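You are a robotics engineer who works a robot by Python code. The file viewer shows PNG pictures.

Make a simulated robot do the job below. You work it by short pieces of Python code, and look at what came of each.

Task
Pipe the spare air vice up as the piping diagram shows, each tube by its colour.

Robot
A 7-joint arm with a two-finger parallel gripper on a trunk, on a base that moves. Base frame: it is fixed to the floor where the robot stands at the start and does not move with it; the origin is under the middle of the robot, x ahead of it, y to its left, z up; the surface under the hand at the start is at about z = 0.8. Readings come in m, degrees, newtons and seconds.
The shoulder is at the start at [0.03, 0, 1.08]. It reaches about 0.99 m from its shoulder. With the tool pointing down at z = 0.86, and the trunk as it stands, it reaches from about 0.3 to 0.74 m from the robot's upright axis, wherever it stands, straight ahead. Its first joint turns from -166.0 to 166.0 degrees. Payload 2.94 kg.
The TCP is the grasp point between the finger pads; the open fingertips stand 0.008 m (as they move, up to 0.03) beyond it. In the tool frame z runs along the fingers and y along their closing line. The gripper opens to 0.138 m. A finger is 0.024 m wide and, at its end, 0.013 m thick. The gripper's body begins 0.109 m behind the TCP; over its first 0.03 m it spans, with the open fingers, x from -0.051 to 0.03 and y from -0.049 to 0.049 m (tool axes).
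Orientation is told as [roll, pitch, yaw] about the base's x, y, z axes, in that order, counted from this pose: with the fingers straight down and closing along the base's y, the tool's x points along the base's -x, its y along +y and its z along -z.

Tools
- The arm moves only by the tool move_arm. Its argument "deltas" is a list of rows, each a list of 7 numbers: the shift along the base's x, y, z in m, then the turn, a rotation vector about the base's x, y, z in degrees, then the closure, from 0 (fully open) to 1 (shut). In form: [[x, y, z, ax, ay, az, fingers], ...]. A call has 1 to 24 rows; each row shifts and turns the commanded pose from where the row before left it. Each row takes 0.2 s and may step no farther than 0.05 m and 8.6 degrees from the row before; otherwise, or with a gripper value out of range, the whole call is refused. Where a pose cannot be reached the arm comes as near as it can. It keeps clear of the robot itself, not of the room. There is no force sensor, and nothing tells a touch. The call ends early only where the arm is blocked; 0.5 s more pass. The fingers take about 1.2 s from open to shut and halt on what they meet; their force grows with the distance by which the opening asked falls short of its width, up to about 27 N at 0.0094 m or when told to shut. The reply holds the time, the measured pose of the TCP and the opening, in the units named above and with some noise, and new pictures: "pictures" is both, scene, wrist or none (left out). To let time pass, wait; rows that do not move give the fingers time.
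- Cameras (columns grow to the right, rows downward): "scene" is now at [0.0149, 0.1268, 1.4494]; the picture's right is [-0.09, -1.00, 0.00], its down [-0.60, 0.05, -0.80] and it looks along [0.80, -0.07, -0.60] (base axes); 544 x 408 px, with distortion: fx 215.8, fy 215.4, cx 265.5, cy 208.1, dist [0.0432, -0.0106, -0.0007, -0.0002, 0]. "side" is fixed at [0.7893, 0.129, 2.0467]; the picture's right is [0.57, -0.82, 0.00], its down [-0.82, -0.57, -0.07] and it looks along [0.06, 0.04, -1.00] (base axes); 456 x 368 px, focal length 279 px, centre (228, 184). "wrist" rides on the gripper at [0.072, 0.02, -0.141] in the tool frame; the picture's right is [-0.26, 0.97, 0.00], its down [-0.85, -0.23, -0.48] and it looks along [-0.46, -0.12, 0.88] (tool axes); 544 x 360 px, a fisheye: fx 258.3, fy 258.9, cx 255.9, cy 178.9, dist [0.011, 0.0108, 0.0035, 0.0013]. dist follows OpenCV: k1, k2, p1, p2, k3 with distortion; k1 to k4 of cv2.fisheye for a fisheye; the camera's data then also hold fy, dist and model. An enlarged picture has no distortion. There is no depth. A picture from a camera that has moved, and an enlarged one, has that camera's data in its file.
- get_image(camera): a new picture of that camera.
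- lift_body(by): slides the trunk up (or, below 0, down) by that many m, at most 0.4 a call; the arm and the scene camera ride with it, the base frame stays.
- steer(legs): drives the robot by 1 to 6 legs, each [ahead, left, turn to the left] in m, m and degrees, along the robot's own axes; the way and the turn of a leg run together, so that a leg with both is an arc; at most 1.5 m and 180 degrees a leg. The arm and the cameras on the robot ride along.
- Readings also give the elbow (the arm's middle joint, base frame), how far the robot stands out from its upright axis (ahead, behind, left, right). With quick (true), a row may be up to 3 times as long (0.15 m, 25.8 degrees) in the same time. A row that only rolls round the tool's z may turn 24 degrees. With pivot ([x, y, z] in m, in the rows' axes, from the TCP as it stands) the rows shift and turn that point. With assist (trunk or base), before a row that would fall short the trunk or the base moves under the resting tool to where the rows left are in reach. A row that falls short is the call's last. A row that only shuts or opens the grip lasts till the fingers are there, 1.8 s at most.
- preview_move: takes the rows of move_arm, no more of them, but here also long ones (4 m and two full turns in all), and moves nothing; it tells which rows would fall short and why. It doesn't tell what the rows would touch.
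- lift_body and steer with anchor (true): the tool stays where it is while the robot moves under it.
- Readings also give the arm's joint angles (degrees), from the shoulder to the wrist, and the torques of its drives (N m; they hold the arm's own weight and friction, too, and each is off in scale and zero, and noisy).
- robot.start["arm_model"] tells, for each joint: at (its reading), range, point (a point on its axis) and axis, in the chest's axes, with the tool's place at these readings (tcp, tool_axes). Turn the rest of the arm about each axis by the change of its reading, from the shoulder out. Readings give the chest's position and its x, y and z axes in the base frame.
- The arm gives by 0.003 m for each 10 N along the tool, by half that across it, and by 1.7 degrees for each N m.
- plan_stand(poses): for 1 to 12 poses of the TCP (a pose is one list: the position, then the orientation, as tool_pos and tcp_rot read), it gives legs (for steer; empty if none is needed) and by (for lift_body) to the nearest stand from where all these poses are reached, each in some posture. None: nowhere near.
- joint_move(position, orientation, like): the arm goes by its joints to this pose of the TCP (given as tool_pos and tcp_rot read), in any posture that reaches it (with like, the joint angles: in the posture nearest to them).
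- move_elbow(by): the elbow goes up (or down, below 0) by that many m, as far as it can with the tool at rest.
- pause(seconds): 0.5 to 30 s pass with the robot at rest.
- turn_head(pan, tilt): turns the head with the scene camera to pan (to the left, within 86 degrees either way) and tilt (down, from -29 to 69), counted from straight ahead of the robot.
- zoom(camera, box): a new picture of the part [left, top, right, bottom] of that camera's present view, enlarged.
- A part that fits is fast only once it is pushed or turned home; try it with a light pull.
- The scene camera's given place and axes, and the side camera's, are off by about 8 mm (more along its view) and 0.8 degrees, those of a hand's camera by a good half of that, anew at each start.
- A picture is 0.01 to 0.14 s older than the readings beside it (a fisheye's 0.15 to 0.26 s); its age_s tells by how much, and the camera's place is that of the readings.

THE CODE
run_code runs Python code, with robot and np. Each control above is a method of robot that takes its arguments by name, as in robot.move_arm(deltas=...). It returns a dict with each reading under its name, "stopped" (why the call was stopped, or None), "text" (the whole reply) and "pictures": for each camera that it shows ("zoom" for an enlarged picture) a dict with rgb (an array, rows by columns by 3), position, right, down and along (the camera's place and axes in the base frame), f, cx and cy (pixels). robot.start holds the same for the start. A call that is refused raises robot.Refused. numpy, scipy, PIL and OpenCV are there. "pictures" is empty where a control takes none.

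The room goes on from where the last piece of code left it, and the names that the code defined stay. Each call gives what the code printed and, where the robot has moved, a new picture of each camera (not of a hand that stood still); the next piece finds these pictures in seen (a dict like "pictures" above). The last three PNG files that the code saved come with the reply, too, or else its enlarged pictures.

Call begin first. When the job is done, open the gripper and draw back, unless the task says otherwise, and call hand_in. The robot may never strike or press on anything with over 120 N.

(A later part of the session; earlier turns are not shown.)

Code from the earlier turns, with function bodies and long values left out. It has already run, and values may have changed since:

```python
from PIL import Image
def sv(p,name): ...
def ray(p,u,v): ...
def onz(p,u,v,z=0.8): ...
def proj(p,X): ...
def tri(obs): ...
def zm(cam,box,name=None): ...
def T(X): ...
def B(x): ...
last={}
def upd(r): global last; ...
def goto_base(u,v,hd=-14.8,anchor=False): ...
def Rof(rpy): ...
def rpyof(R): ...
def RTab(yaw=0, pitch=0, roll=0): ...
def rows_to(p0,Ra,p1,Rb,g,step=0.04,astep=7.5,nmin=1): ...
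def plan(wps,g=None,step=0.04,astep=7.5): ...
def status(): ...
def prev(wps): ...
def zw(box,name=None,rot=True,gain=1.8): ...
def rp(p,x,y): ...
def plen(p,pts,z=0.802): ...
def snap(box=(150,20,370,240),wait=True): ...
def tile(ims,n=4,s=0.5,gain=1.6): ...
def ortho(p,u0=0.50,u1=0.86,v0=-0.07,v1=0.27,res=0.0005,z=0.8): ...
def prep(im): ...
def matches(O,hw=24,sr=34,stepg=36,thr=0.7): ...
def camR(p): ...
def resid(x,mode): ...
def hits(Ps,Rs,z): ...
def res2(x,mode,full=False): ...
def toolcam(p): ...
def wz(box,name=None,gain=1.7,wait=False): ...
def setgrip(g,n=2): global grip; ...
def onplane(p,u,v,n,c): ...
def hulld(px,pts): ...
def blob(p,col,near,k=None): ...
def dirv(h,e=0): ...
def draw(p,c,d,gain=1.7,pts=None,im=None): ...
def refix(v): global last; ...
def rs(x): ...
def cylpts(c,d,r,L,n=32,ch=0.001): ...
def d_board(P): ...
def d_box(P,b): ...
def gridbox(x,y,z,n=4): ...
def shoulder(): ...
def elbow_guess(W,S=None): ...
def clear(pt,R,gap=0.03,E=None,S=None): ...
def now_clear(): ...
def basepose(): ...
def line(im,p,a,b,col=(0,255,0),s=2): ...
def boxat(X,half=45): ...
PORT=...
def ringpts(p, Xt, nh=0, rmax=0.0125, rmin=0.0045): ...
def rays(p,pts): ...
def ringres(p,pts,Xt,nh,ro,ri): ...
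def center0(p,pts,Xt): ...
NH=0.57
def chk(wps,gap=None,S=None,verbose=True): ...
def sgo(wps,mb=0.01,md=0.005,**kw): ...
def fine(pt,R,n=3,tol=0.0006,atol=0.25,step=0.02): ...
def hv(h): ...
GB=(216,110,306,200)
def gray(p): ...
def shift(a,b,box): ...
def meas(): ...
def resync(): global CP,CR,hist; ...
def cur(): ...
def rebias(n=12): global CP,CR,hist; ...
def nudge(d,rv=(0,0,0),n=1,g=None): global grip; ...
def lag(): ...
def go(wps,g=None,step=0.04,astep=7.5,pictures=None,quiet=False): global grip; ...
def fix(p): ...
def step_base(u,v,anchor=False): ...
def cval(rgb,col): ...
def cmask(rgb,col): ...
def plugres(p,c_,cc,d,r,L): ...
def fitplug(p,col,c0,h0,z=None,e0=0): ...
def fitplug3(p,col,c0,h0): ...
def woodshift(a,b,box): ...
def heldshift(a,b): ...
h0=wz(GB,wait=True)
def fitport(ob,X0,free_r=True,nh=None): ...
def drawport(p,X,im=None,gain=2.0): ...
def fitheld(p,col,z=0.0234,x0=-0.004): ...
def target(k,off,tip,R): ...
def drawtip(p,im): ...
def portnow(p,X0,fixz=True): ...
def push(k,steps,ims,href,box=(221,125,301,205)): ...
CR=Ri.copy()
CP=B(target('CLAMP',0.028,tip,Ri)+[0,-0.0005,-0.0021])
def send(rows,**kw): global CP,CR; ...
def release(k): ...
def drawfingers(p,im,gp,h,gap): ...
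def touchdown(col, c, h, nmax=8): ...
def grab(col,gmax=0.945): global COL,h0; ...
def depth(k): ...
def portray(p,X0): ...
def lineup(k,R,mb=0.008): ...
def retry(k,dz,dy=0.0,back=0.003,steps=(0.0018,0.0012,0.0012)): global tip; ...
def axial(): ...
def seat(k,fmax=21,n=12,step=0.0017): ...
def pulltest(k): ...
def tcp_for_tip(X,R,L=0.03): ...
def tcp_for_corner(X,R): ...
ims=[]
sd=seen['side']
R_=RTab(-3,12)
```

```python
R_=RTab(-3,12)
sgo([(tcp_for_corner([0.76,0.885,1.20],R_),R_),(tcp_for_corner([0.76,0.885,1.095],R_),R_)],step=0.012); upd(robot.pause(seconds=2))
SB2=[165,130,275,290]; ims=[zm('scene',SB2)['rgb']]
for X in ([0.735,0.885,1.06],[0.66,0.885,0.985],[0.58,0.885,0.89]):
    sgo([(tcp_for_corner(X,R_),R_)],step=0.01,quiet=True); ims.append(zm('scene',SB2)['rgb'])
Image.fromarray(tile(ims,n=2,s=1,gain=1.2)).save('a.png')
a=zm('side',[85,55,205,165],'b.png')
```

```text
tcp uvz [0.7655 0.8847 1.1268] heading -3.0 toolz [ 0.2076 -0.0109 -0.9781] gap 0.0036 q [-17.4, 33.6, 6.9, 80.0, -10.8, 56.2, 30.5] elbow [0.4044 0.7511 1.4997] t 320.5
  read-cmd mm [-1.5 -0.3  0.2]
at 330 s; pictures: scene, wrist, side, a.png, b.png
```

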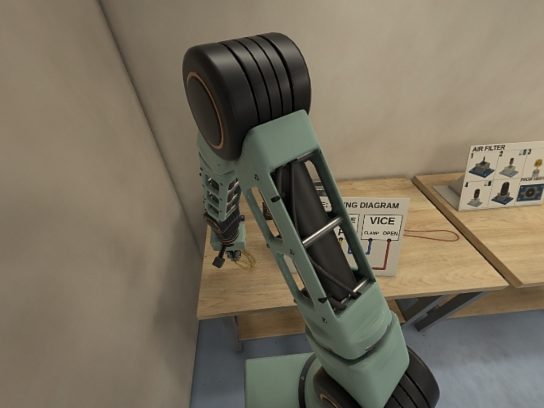

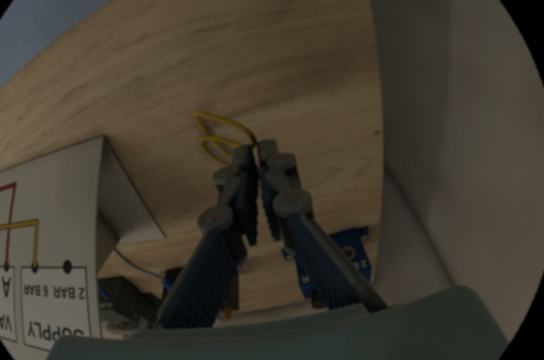

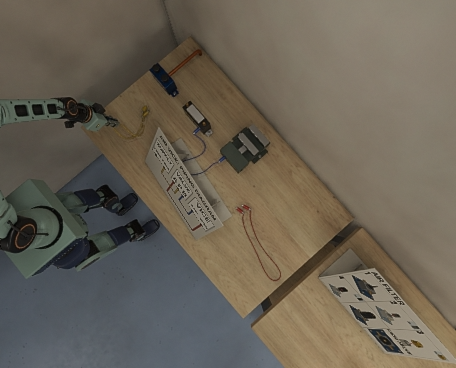

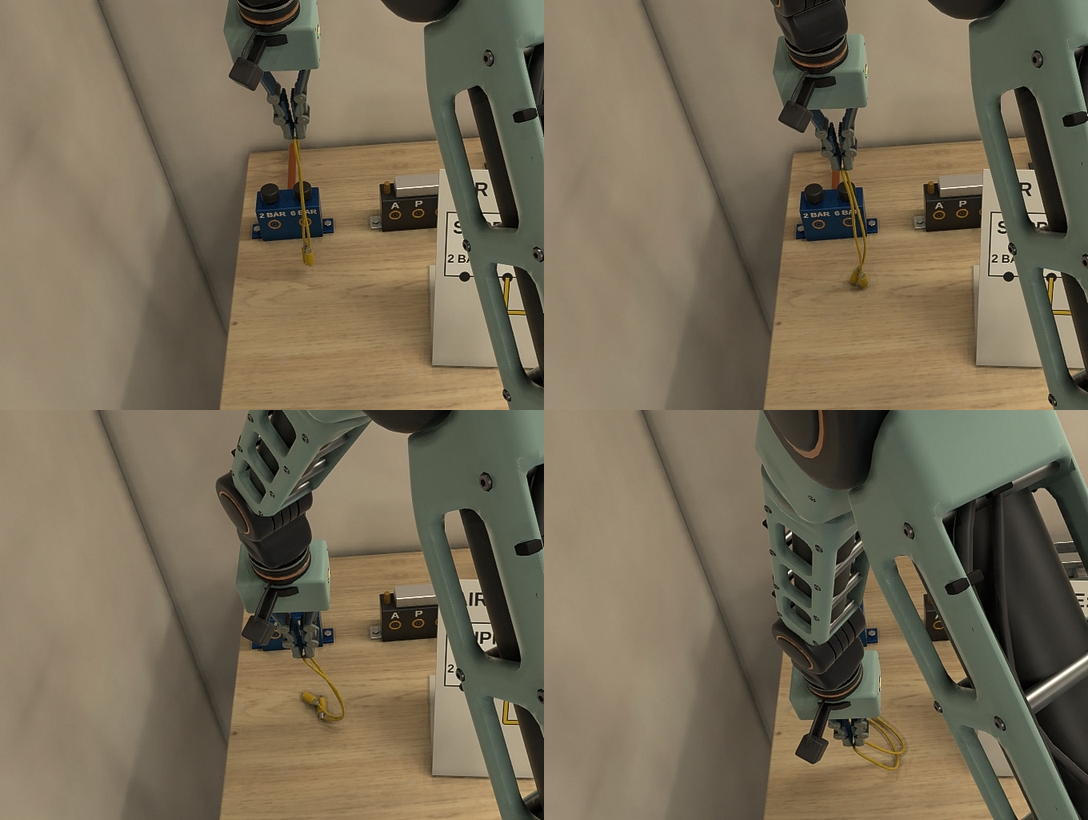

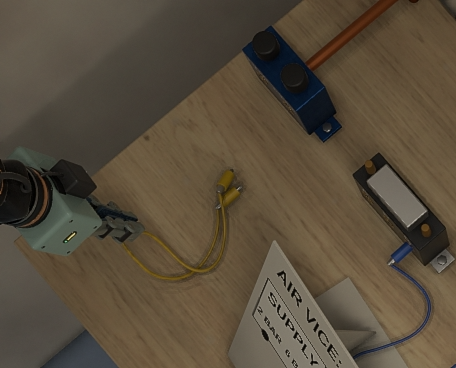

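```python
R_=RTab(-3,12)
sgo([(tcp_for_corner([0.55,0.89,0.84],R_),R_),(tcp_for_corner([0.545,0.89,0.805],R_),R_)],step=0.01)
setgrip(0.9,2); setgrip(0.7,2)
sgo([([0.56,0.89,0.92],RTab(0,5)),([0.70,0.88,0.93],RTab(10,0))]); rebias()
w=wz((176,30,356,210),'a.png',wait=True)
a=zm('scene',[200,215,280,300],'b.png')
```

```text
tcp uvz [0.5505 0.8897 0.8368] heading -3.0 toolz [ 0.2076 -0.0109 -0.9781] gap 0.0036 q [-44.5, 47.0, -10.7, 124.4, -17.0, -0.1, 57.4] elbow [0.3965 0.8759 1.4429] t 332.1
  read-cmd mm [1.3 0.4 0.3]
tcp uvz [0.7  0.88 0.93] heading 10.0 toolz [-0. -0. -1.] gap 0.0418 q [-10.4, 49.0, 15.9, 89.1, -17.2, 44.5, 23.2] elbow [0.4723 0.744  1.4278] t 335.8
  read-cmd mm [ 2.2 -0.9  1.2]
rebias mm [ 0.3 -0.4  0.4] deg [-0.03  0.04  0.05] n 7
at 336 s; pictures: scene, wrist, side, a.png, b.png
```

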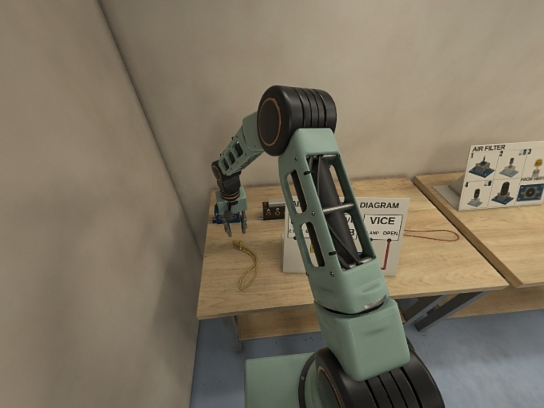

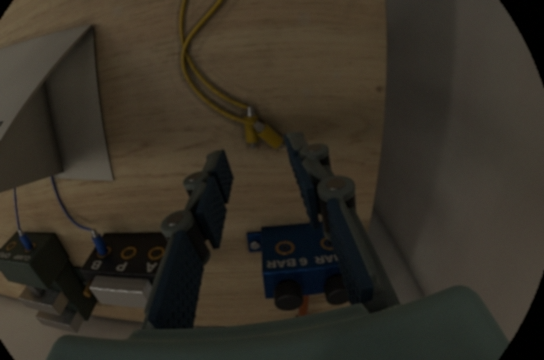

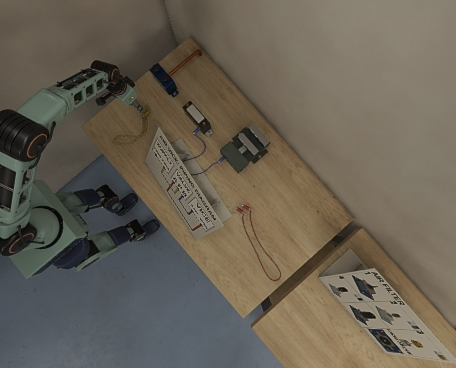

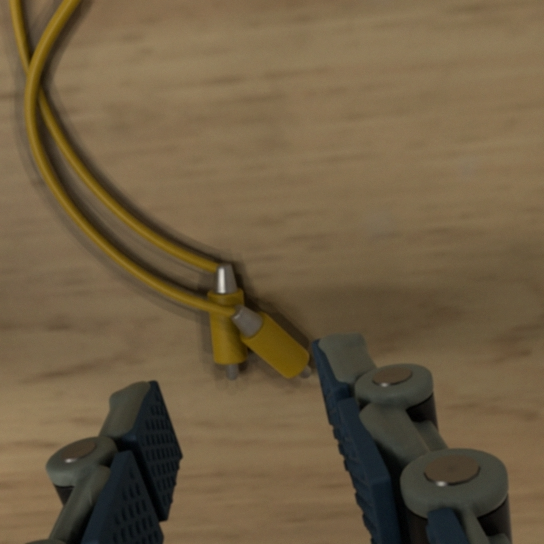

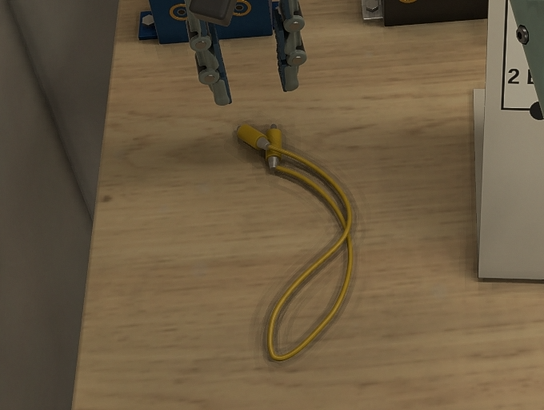

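```python
sgo([([0.70,0.86,1.17],RTab(10,0)),([0.74,0.62,1.17],RTab(40,0))])
r=step_base(0.155,0.33)
sgo([([0.77,0.22,1.15],RTab(100,0)),([0.775,0.225,0.90],RTab(100,0))]); rebias(); now_clear()
w=wz((186,60,326,200),'a.png',wait=True)
```

```text
tcp uvz [0.74 0.62 1.17] heading 40.0 toolz [-0. -0. -1.] gap 0.0418 q [21.2, 32.2, 23.6, 76.6, -12.8, 73.4, -38.0] elbow [0.3942 0.6152 1.5085] t 339.5
  read-cmd mm [ 0.   1.  -0.2]
base (array([0.1548, 0.3285, 1.2203]), np.float64(-15.093810331231346)) [0.638, 0.283, 0.283, 0.283]
tcp uvz [0.7412 0.2673 1.1709] heading 40.2 toolz [ 0.006  -0.0017 -1.    ] gap 0.0418 q [21.1, 32.1, 23.5, 76.7, -12.9, 73.3, -37.7] elbow [0.394  0.2608 1.5078] t 343.0
tcp uvz [0.775 0.225 0.9  ] heading 100.0 toolz [-0. -0. -1.] gap 0.0418 q [25.5, 60.2, 26.8, 76.4, -30.7, 50.4, -90.9] elbow [0.4886 0.2019 1.3729] t 346.5
  read-cmd mm [ 0.9  3.7 -0.7]
rebias mm [ 0.5  1.8 -0.3] deg [-0.09 -0.07  0.  ] n 2
clear now: board 0.051 body; dev 0.157 fing; wrist dist 0.601
at 347 s; pictures: scene, wrist, side, a.png
```

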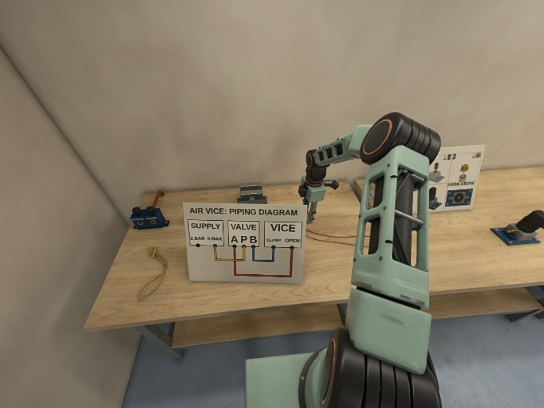

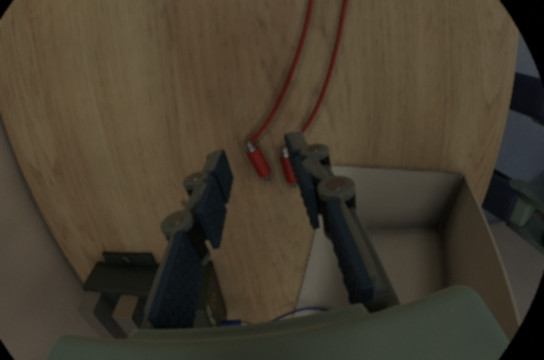

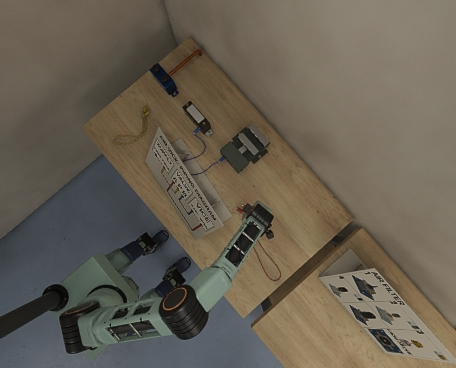

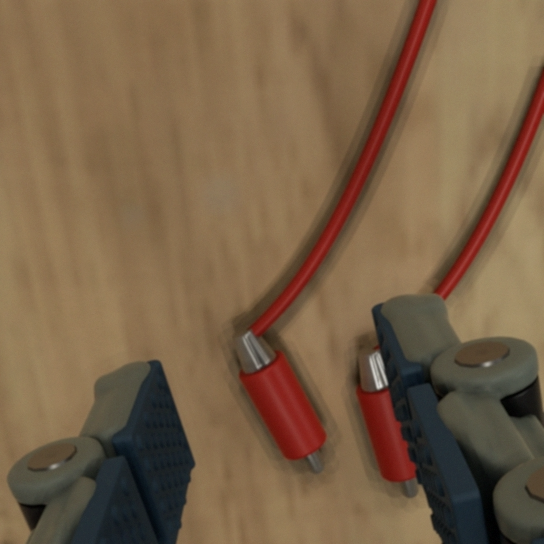

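```python
c,h,e=fitplug(w,'r',T(onz(w,283,405,.807)),115); print(c,h,e)
cb=T(onz(w,392,432,.807)); print(cb,(cb-c)@hv(h),(cb-c)@hv(h+90))
gp=c-0.0035*hv(h); gp[2]=0.852
sgo([(gp,RTab(h))]); setgrip(0.87)
w=wz((206,95,326,215),wait=True); c,h,e=fitplug(w,'r',c,h); print(c,h,e)
Image.fromarray(drawfingers(w,draw(w,B(c),dirv(h)),c-0.0035*hv(h)-0.0005*hv(h+90),h,0.018)).save('a.png')
```

```text
[0.7764 0.2611 0.807 ] 112.25427839358848 0.5040578897534935
[0.7462 0.2719 0.807 ] 0.021467231484902836 0.023949636352438308
tcp uvz [0.7778 0.2579 0.852 ] heading 112.3 toolz [-0. -0. -1.] gap 0.0418 q [22.8, 65.4, 27.3, 75.6, -34.8, 47.2, -98.0] elbow [0.5056 0.2092 1.3411] t 347.8
  read-cmd mm [-1.3 -0.1  0.5]
[0.7769 0.2608 0.807 ] 112.38422401869762 0.7077887669883163
at 349 s; pictures: scene, wrist, side, a.png
```

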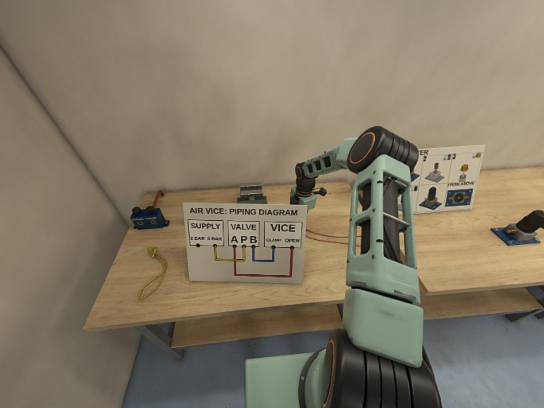

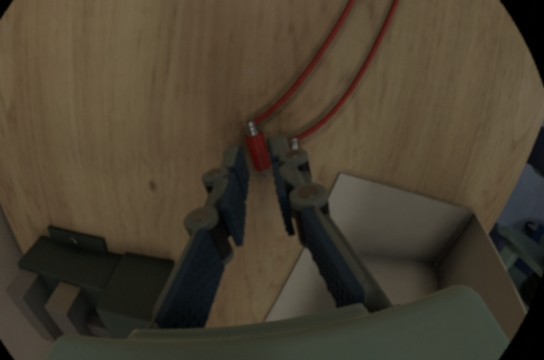

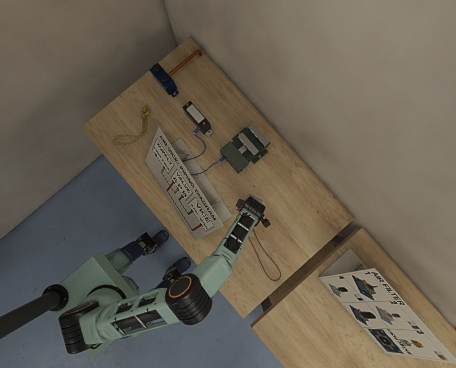

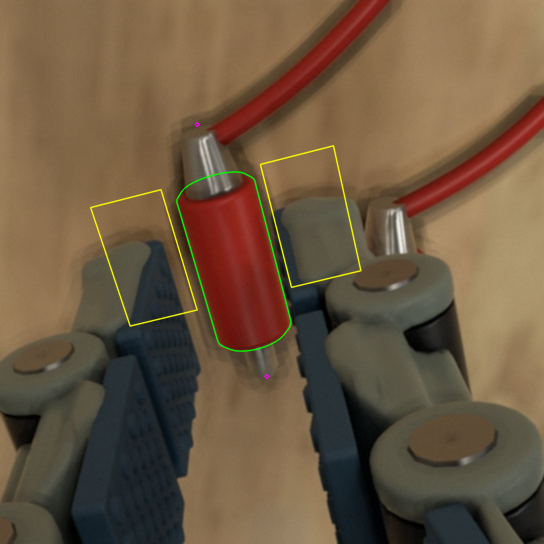

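```python
def touchdown(nmax=8):
    t0=np.mean([upd(robot.pause(seconds=0.5))['joint torques'][1] for _ in range(2)])
    for i in range(nmax):
        nudge([0,0,-0.0006]); t=np.mean([last['joint torques'][1],upd(robot.pause(seconds=0.5))['joint torques'][1]])
        print('  z %.4f dJ2 %.2f'%(CP[2],t-t0),lag())
        if t>t0+0.45: nudge([0,0,0.0008]); return True
    return False
gp=c-0.0035*hv(h)-0.0003*hv(h+90); gp[2]=0.833
sgo([(gp,RTab(h))],step=0.006); print(last['joint torques'])
w=wz(GB,wait=True); c,h,e=fitplug(w,'r',c,h); ct=CR.T@(B(c)-CP); print(c,h,e,ct)
nudge(T(CR@np.array([ct[0]+0.0035,ct[1],0])))
print(touchdown()); wpre=wz(GB,wait=True)
w=grab('r')
nudge([0,0,0.03],n=2); w2=wz(GB,wait=True); print(heldshift(h0,w2)); hc,hd=fitheld(w2,'r')
Image.fromarray(tile([wpre['rgb'],h0['rgb'],w2['rgb']],n=3,s=0.8,gain=1.8)).save('a.png')
```

```text
tcp uvz [0.7785 0.2577 0.833 ] heading 112.4 toolz [-0. -0. -1.] gap 0.0172 q [22.3, 67.6, 26.6, 74.4, -35.3, 46.0, -97.9] elbow [0.5093 0.2093 1.3272] t 350.2
  read-cmd mm [-2.2 -1.6  0.2]
[0.44, -23.29, 2.99, -5.28, -0.07, -0.09, 0.08]
[0.7771 0.2614 0.807 ] 112.96088087698506 0.8650825121057766 [-0.004  -0.0001  0.026 ]
  z 0.8324 dJ2 0.03 [ 1.6 -0.2  0.3]
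  z 0.8318 dJ2 -0.09 [0.4 1.6 0.4]
  z 0.8312 dJ2 -0.05 [0.4 1.6 1.1]
  z 0.8306 dJ2 -0.15 [-0.1 -0.4 -1.7]
  z 0.8300 dJ2 -0.03 [-0.1 -0.4 -1. ]
  z 0.8294 dJ2 -0.05 [ 0.1 -1.6  0.1]
  z 0.8288 dJ2 0.45 [ 0.2 -1.5  0.4]
  z 0.8282 dJ2 0.90 [ 0.2 -1.5  1. ]
True
gap 0.0135
lifted [(0, 0), (0, 0)] 0.0135
[(0, 0), (0, -1)]
held [-0.0046 -0.0004  0.848 ] 1.43 free [-0.0077 -0.0012  0.0294  1.5479  6.6441] 1.08
at 366 s; pictures: scene, wrist, side, a.png
```

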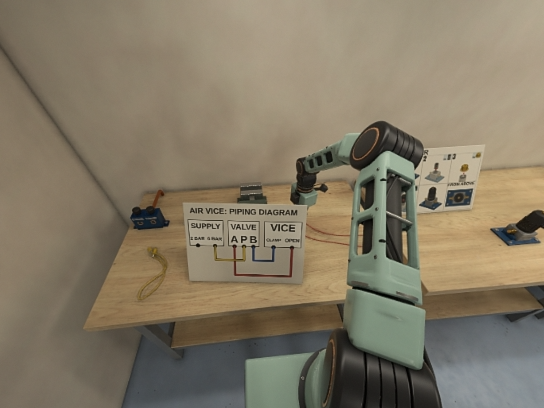

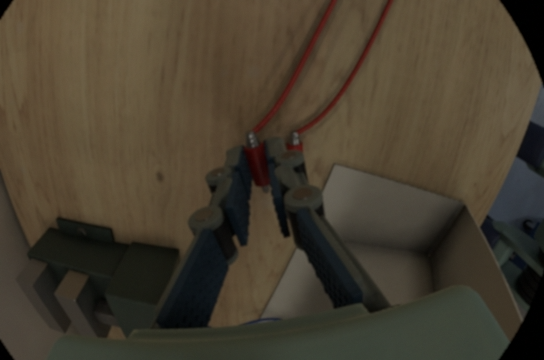

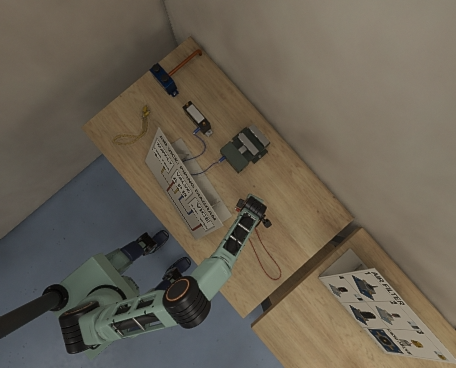

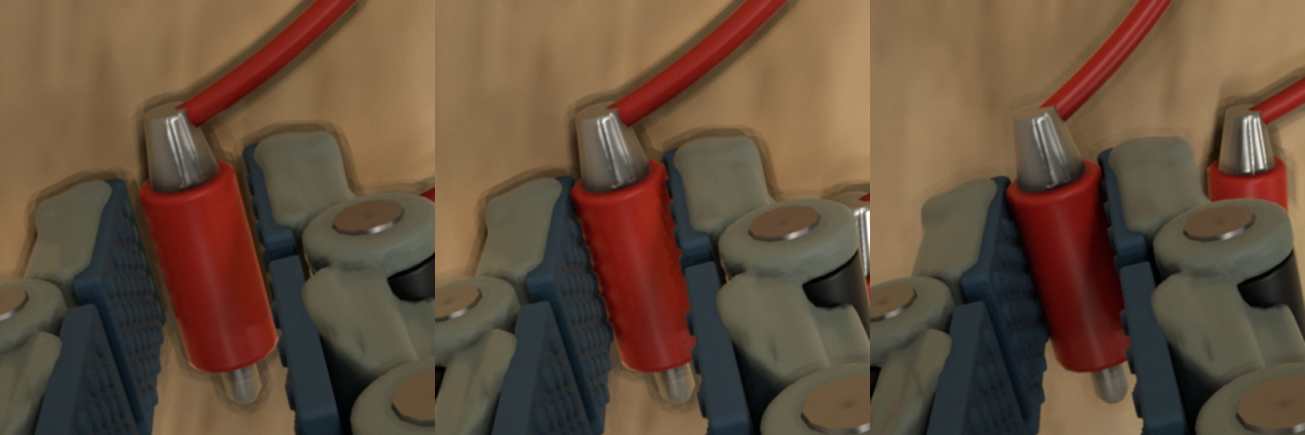

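```python
tip=onplane(toolcam(w2),300,504,[0,0,1],0.0228); print(tip)
Ri=RTab(NH)
sgo([([0.80,0.28,0.885],RTab(80,0)),([0.812,0.32,0.885],RTab(20,0)),([0.81,0.35,0.872],Ri)],step=0.02); rebias()
def survey(k,vs,R,u=0.808,z=0.873,mb=0.008):
    out=[];ims=[]
    for v_ in vs:
        sgo([([u,v_,z],R)],step=0.02,quiet=True,mb=mb); p=wz(boxat(PORT[k],30),wait=True)
        x,e=fitport([p],PORT[k],False); print(k,v_,x,round(e,3)); ims.append(drawport(p,x[:3],gain=2.6))
        if e<0.08: out.append(x[:3])
    Image.fromarray(tile(ims,n=len(ims),s=0.7,gain=1)).save('b.png')
    if out: PORT[k]=np.mean(out,0)
    print(PORT[k])
survey('OPEN',[0.335,0.355],Ri)
print(heldshift(h0,wz(GB)),last['finger_gap'])
lineup('OPEN',Ri)
```

```text
[-0.0286 -0.0011  0.0228]
tcp uvz [0.81  0.35  0.872] heading 0.6 toolz [ 0.  0. -1.] gap 0.0139 q [0.3, 63.7, 4.6, 67.4, -5.6, 48.9, 4.7] elbow [0.524  0.3275 1.3463] t 369.7
  read-cmd mm [-0.3 -0.7 -0.8]
rebias mm [ 0.1 -0.6 -0.2] deg [-0.17 -0.08 -0.08] n 12
OPEN 0.335 [0.8477 0.4266 0.8474 0.5245 0.0111 0.0081] 0.04
OPEN 0.355 [0.8484 0.4268 0.8464 0.5235 0.0111 0.0081] 0.038
[0.848  0.4267 0.8469]
[(-2, 1), (0, 0)] 0.0139
shift [ 0.7 -0.6  0.5] 0.423
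depth -0.0 [-1.6  0.6  0.3] [0.41, -24.49, -0.28, -7.03, 0.06, -0.03, -0.01]
depth 1.2 [-0.7 -0.8 -1.1] [0.33, -24.4, -0.26, -6.92, 0.06, 0.0, 0.0]
depth 2.4 [-0.8 -0.6 -0.6] [0.46, -24.35, -0.32, -6.92, 0.04, -0.02, 0.02]
clear now: board 0.032 cam; dev 0.012 fing; wrist dist 0.649
at 377 s; pictures: scene, wrist, side, b.png, a.png
```

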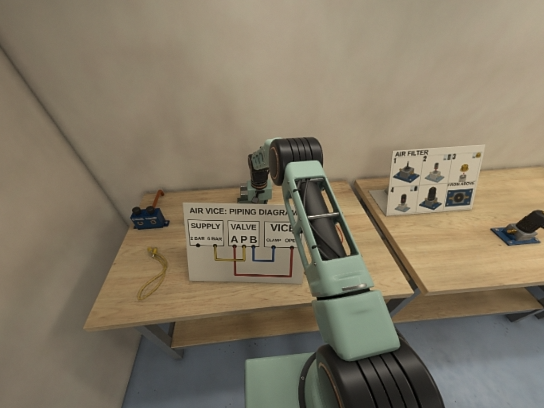

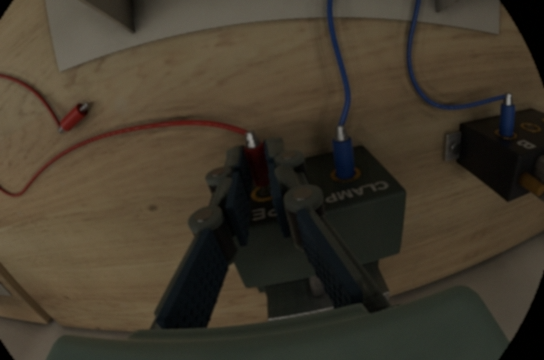

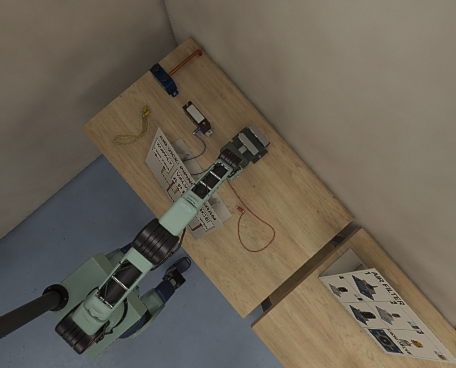

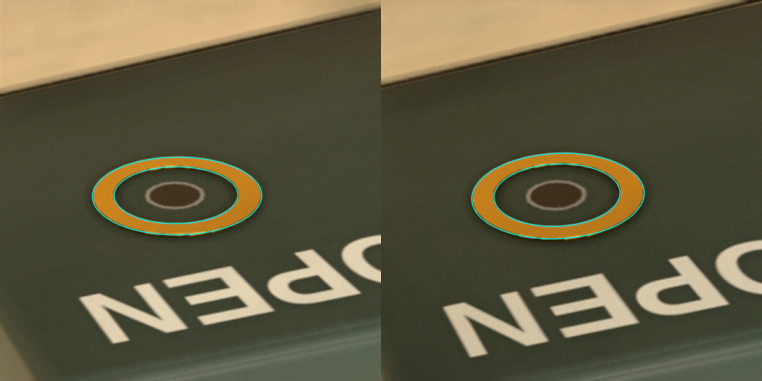

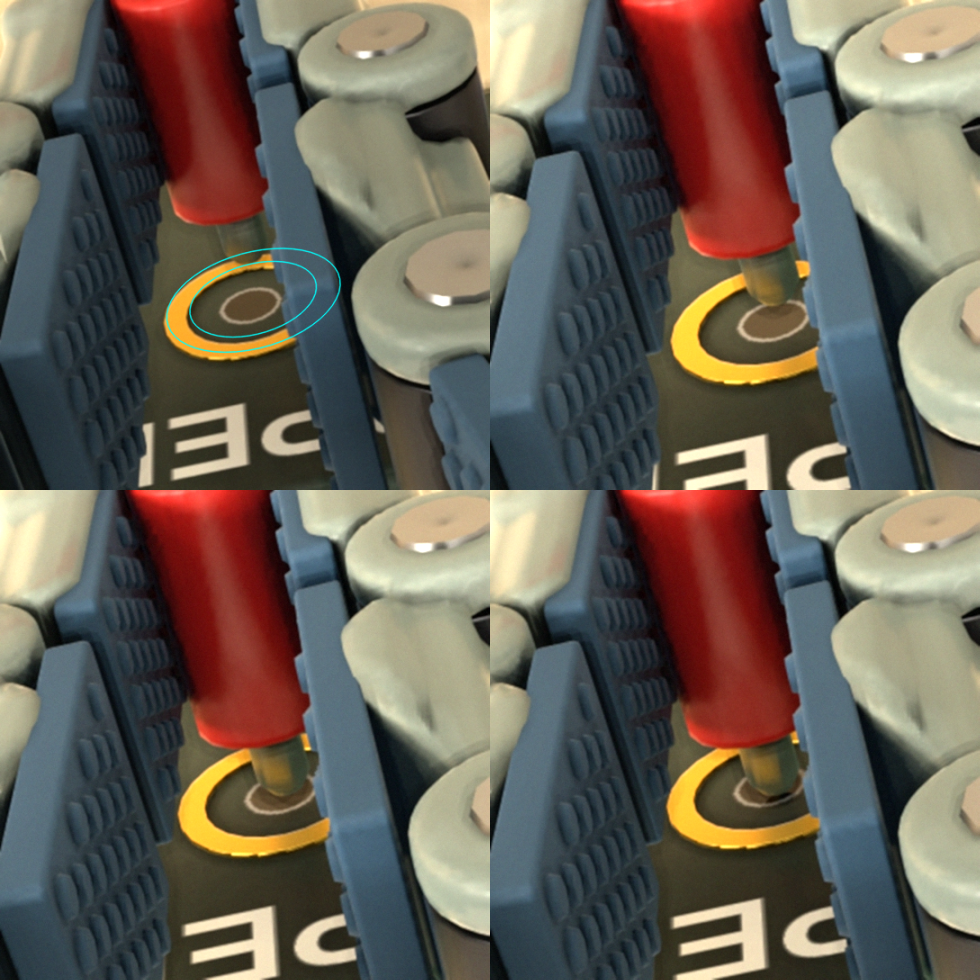

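```python
retry('OPEN',-0.0003,0.0004,back=0.001,steps=(0.0018,0.0012,0.0015))
```

```text
depth 3.2 [-2.   0.5  0.4] [0.53, -24.36, -0.14, -6.83, 0.04, -0.04, 0.02]
depth 4.4 [-2.3  0.5 -0.9] [0.54, -24.75, -0.07, -7.04, 0.05, -0.08, 0.02]
depth 5.9 [-1.7 -0.5 -1.5] [-0.12, -26.08, 0.43, -8.49, 0.21, -0.84, -0.01]
at 380 s; pictures: scene, wrist, side, a.png
```

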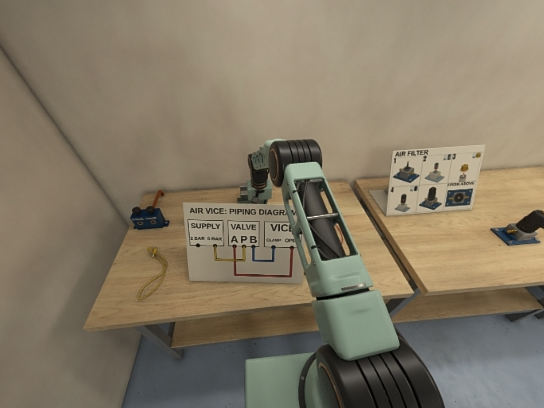

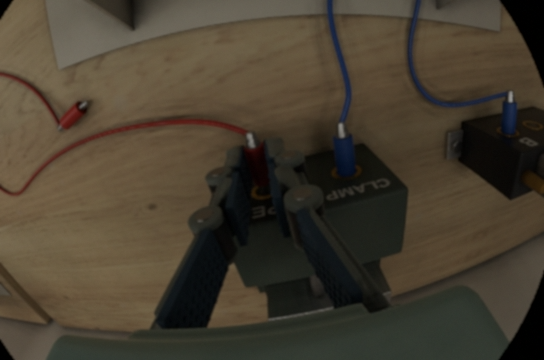

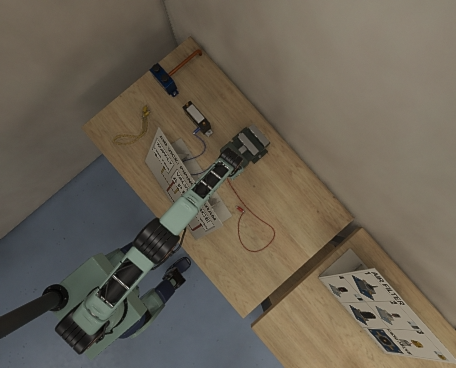

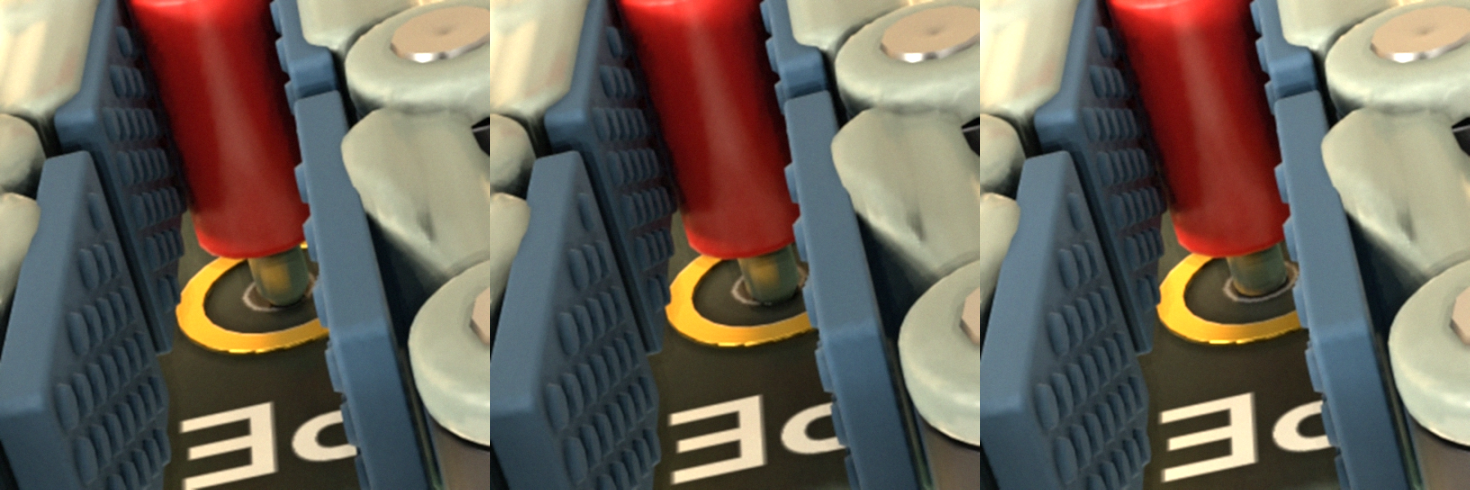

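```python
nudge([0,0,-0.0007])
cl=seat('OPEN'); print(cl)
if cl:
    ok,a,b=pulltest('OPEN'); Image.fromarray(tile([a['rgb'],b['rgb']],n=2,s=0.8,gain=2.8)).save('b.png')
```

```text
depth 7.6 F 5.2 slip (0, 0) lag [-1.9 -0.7 -0.2] 0.0139 [0.13, -25.43, 0.19, -8.82, 0.07, -1.54, -0.04]
depth 9.3 F 6.9 slip (0, 0) lag [-3.3 -0.8 -0.1] 0.0138 [0.31, -25.72, 0.19, -9.47, 0.03, -2.05, -0.01]
depth 11.0 F 7.8 slip (0, 0) lag [-5.3 -0.4 -0.3] 0.0138 [0.31, -26.17, -0.06, -9.79, -0.01, -2.31, -0.02]
depth 12.7 F 10.0 slip (0, 0) lag [-6.4 -0.5 -0.2] 0.0138 [0.76, -26.65, -0.21, -10.63, -0.11, -2.96, -0.03]
depth 14.4 F 11.6 slip (0, 0) lag [-7.6  0.2 -0.1] 0.0138 [0.67, -27.23, -0.47, -11.22, -0.16, -3.41, -0.03]
depth 16.1 F 14.1 slip (0, 0) lag [-8.3 -0.3 -0.2] 0.0138 [0.33, -27.97, 0.14, -12.38, -0.04, -4.17, -0.04]
depth 17.8 F 16.3 slip (0, 0) lag [-9.5 -0.2 -0.2] 0.0138 [0.32, -28.09, 0.14, -12.84, -0.09, -4.81, -0.03]
depth 19.5 F 13.3 slip (0, 0) lag [-7.5 -0.8  0.3] 0.0138 [0.28, -27.72, 0.08, -11.85, -0.03, -3.91, -0.02]
True
push F 14.9
depth 14.0 F 2.6 [-2.2 -0.8  0.1]
depth 12.5 F -0.9 [-0.8 -0.7  0. ]
depth 11.0 F -2.6 [ 0.6 -0.8 -0.1]
depth 9.5 F -4.5 [ 2.1 -0.7 -0.1]
depth 8.0 F -9.2 [ 3.6 -0.9 -1.9]
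holds -4.474576271186441
at 393 s; pictures: scene, wrist, side, a.png, b.png
```

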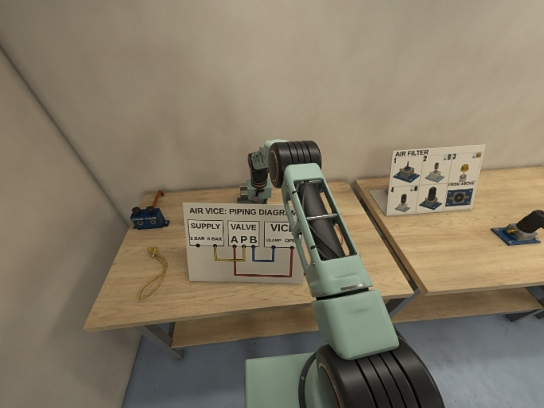

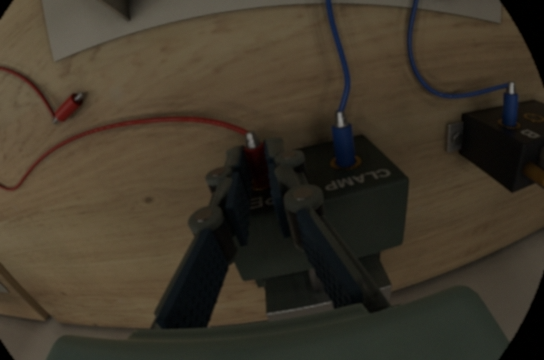

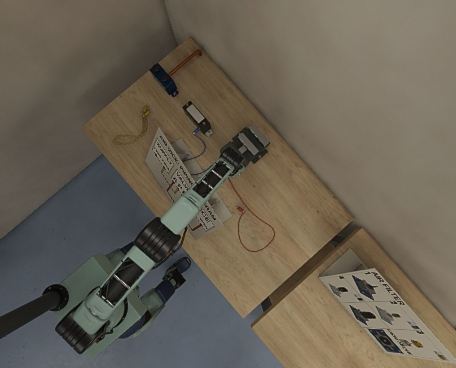

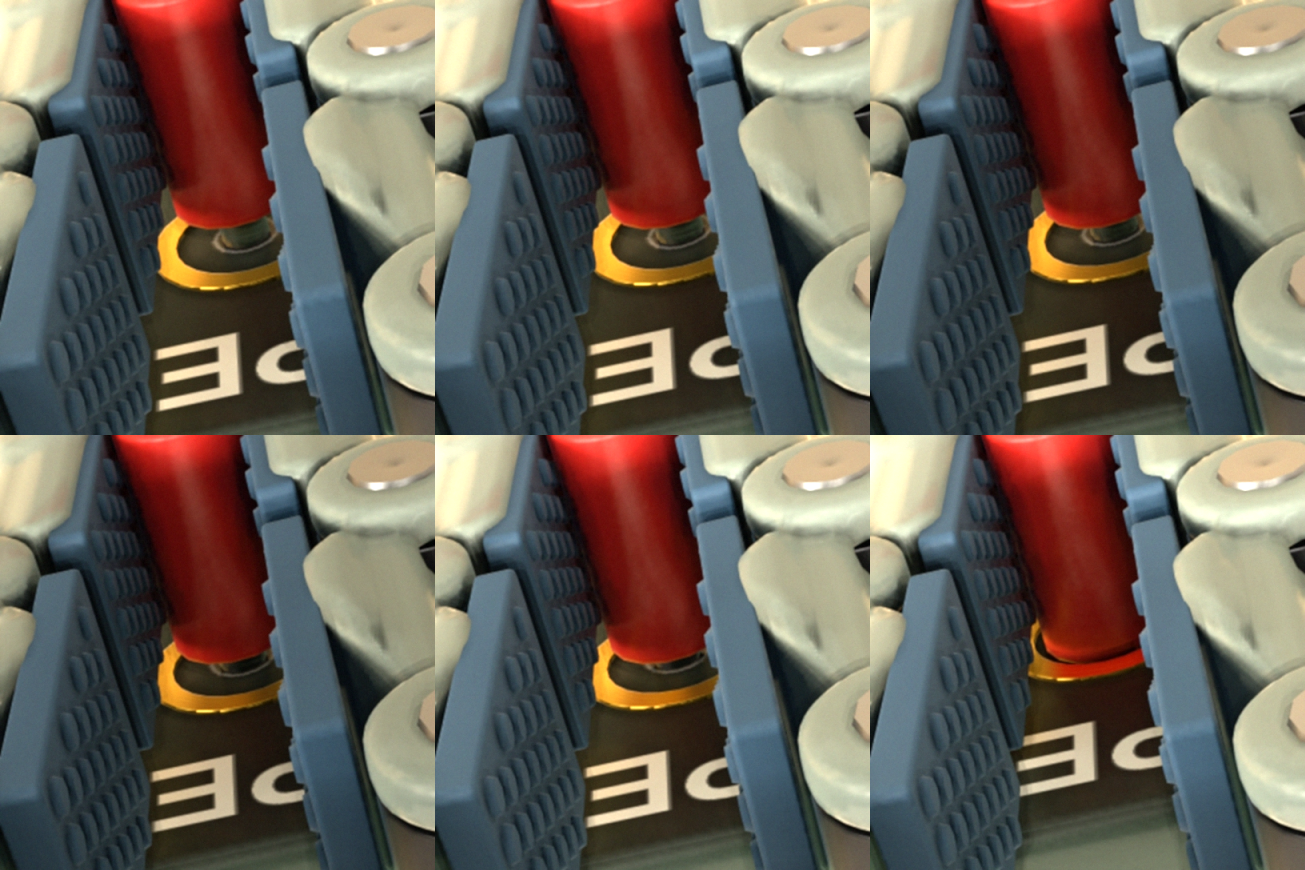

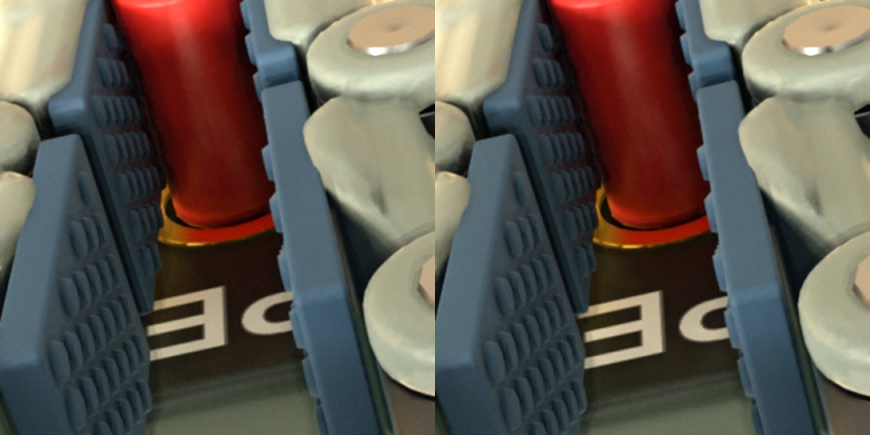

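```python
nudge(hv(NH)*0.0015); release('OPEN')
sgo([([0.82,0.41,0.90],RTab(0,0)),([0.82,0.33,0.90],RTab(0,0)),([0.80,0.24,0.91],RTab(70,0)),([0.76,0.23,0.88],RTab(115,0))],md=0.003); rebias(6)
setgrip(0.75)
w=wz((186,70,326,210),'a.png',wait=True)
```

```text
tcp uvz [0.8254 0.4273 0.897 ] heading 0.6 toolz [ 0.  0. -1.] gap 0.0248 q [-6.9, 64.3, 4.4, 61.1, -4.7, 54.4, 10.7] elbow [0.5225 0.3694 1.3438] t 394.9
  read-cmd mm [-1.4  0.3 -1.7]
tcp uvz [0.76 0.23 0.88] heading 115.0 toolz [-0. -0. -1.] gap 0.0248 q [26.9, 60.8, 27.9, 80.5, -34.0, 47.3, -103.0] elbow [0.4833 0.1903 1.372 ] t 399.2
  read-cmd mm [-0.6  1.4 -1. ]
rebias mm [ 0.3 -0.3 -1.1] deg [ 0.04 -0.29 -0.07] n 6
at 400 s; pictures: scene, wrist, side, a.png
```

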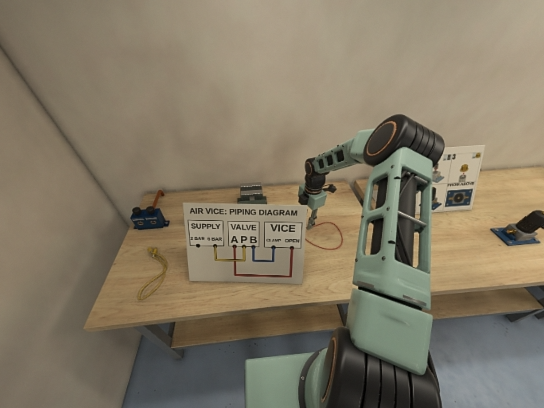

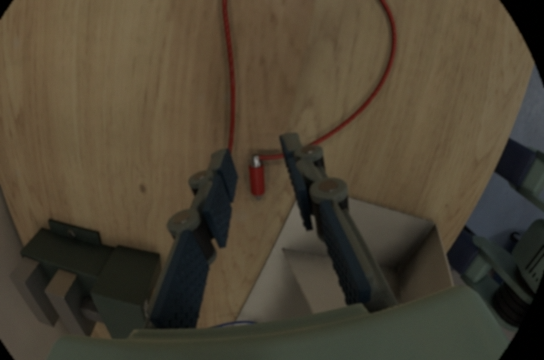

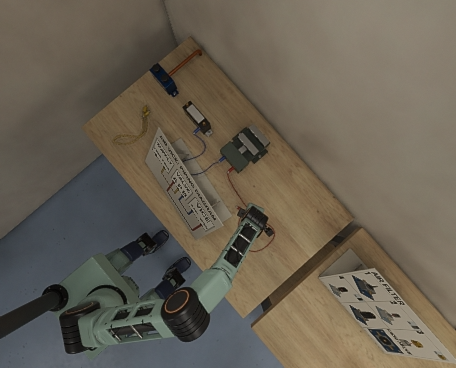

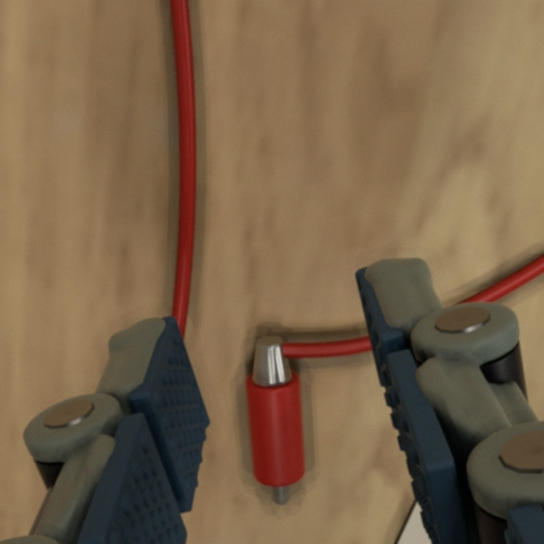

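```python
c,h,e=fitplug(w,'r',T(onz(w,276,432,.807)),103); print(c,h,e)
gp=c-0.0035*hv(h); gp[2]=0.858
sgo([(gp,RTab(h))]); now_clear(); setgrip(0.6)
w=wz((196,85,326,215),wait=True); c,h,e=fitplug(w,'r',c,h); print(c,h,e)
Image.fromarray(drawfingers(w,draw(w,B(c),dirv(h)),c-0.0035*hv(h),h,0.018)).save('a.png')
```

```text
[0.7533 0.2714 0.807 ] 104.32881526129968 0.30810194998459106
tcp uvz [0.7542 0.268  0.858 ] heading 104.3 toolz [ 0.  0. -1.] gap 0.0349 q [21.6, 61.3, 24.6, 82.4, -32.0, 43.8, -89.5] elbow [0.4977 0.2161 1.3664] t 401.3
  read-cmd mm [-1.9  0.6  0.4]
clear now: board 0.023 body; dev 0.123 fing; wrist dist 0.580
[0.7538 0.2713 0.807 ] 104.29008054814325 0.32767459967602264
at 403 s; pictures: scene, wrist, side, a.png
```

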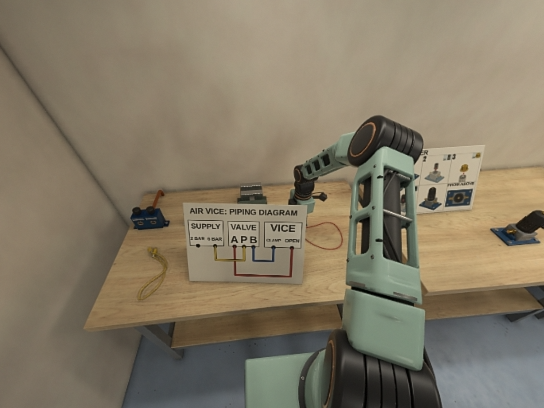

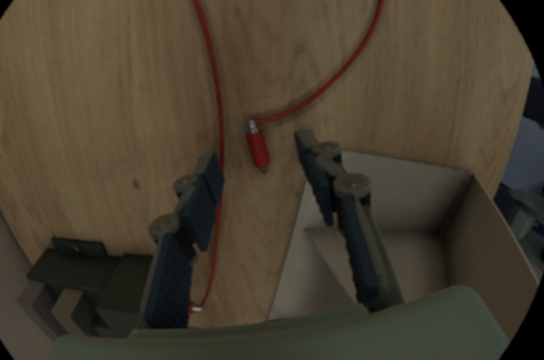

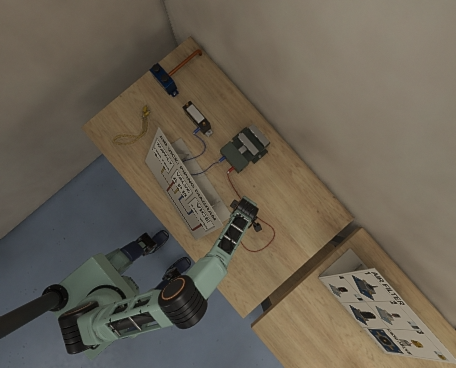

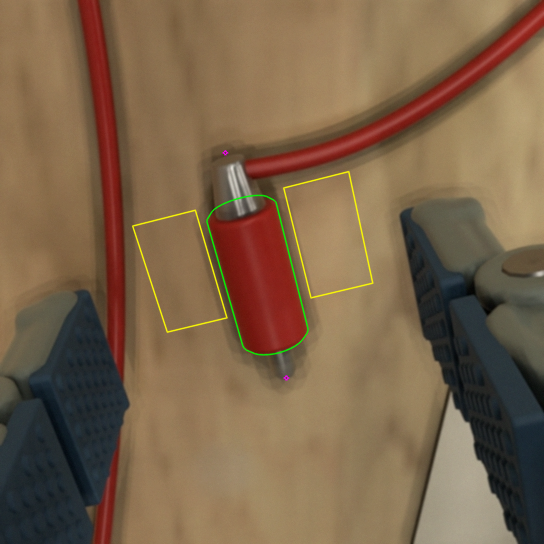

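```python
def pick(col,c,h,off=0.0035):
    setgrip(0.87)
    gp=c-off*hv(h); gp[2]=0.8325
    sgo([(gp,RTab(h))],step=0.008,quiet=True); print(last['joint torques'])
    w=wz(GB,wait=True); c,h,e=fitplug(w,col,c,h); ct=CR.T@(B(c)-CP); print(c,h,e,ct)
    nudge(T(CR@np.array([ct[0]+off,ct[1],0])))
    if not touchdown(): raise RuntimeError('no touch')
    wpre=wz(GB,wait=True); w=grab(col)
    nudge([0,0,0.03],n=2); w2=wz(GB,wait=True); print(heldshift(h0,w2),last['finger_gap'])
    Image.fromarray(np.hstack([np.clip(i['rgb']*1.8,0,255).astype(np.uint8) for i in (w2,wpre)])).save('a.png'); return w2
w2=pick('r',c,h); now_clear()
```

```text
[0.25, -21.92, 2.39, -5.25, -0.04, -0.08, 0.07]
[0.7534 0.271  0.807 ] 104.06829295983417 0.4688209844989544 [-0.0033  0.0004  0.0255]
  z 0.8319 dJ2 -0.08 [-1.2  0.9 -0.1]
  z 0.8313 dJ2 -0.07 [-1.2  0.9  0.6]
  z 0.8307 dJ2 -0.10 [-1.6  1.   1.1]
  z 0.8301 dJ2 -0.23 [-0.1  1.4  1.5]
  z 0.8295 dJ2 -0.07 [-0.1  1.3  2.1]
  z 0.8289 dJ2 -0.08 [-1.8  0.1  0.9]
  z 0.8283 dJ2 0.34 [-1.8  0.2  1. ]
  z 0.8277 dJ2 1.48 [-1.8  0.2  1.5]
gap 0.0138
lifted [(0, 0), (0, 0)] 0.0138
[(-1, 0), (0, -1)] 0.0138
clear now: board 0.019 body; dev 0.130 fing; wrist dist 0.578
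at 420 s; pictures: scene, wrist, side, a.png
```

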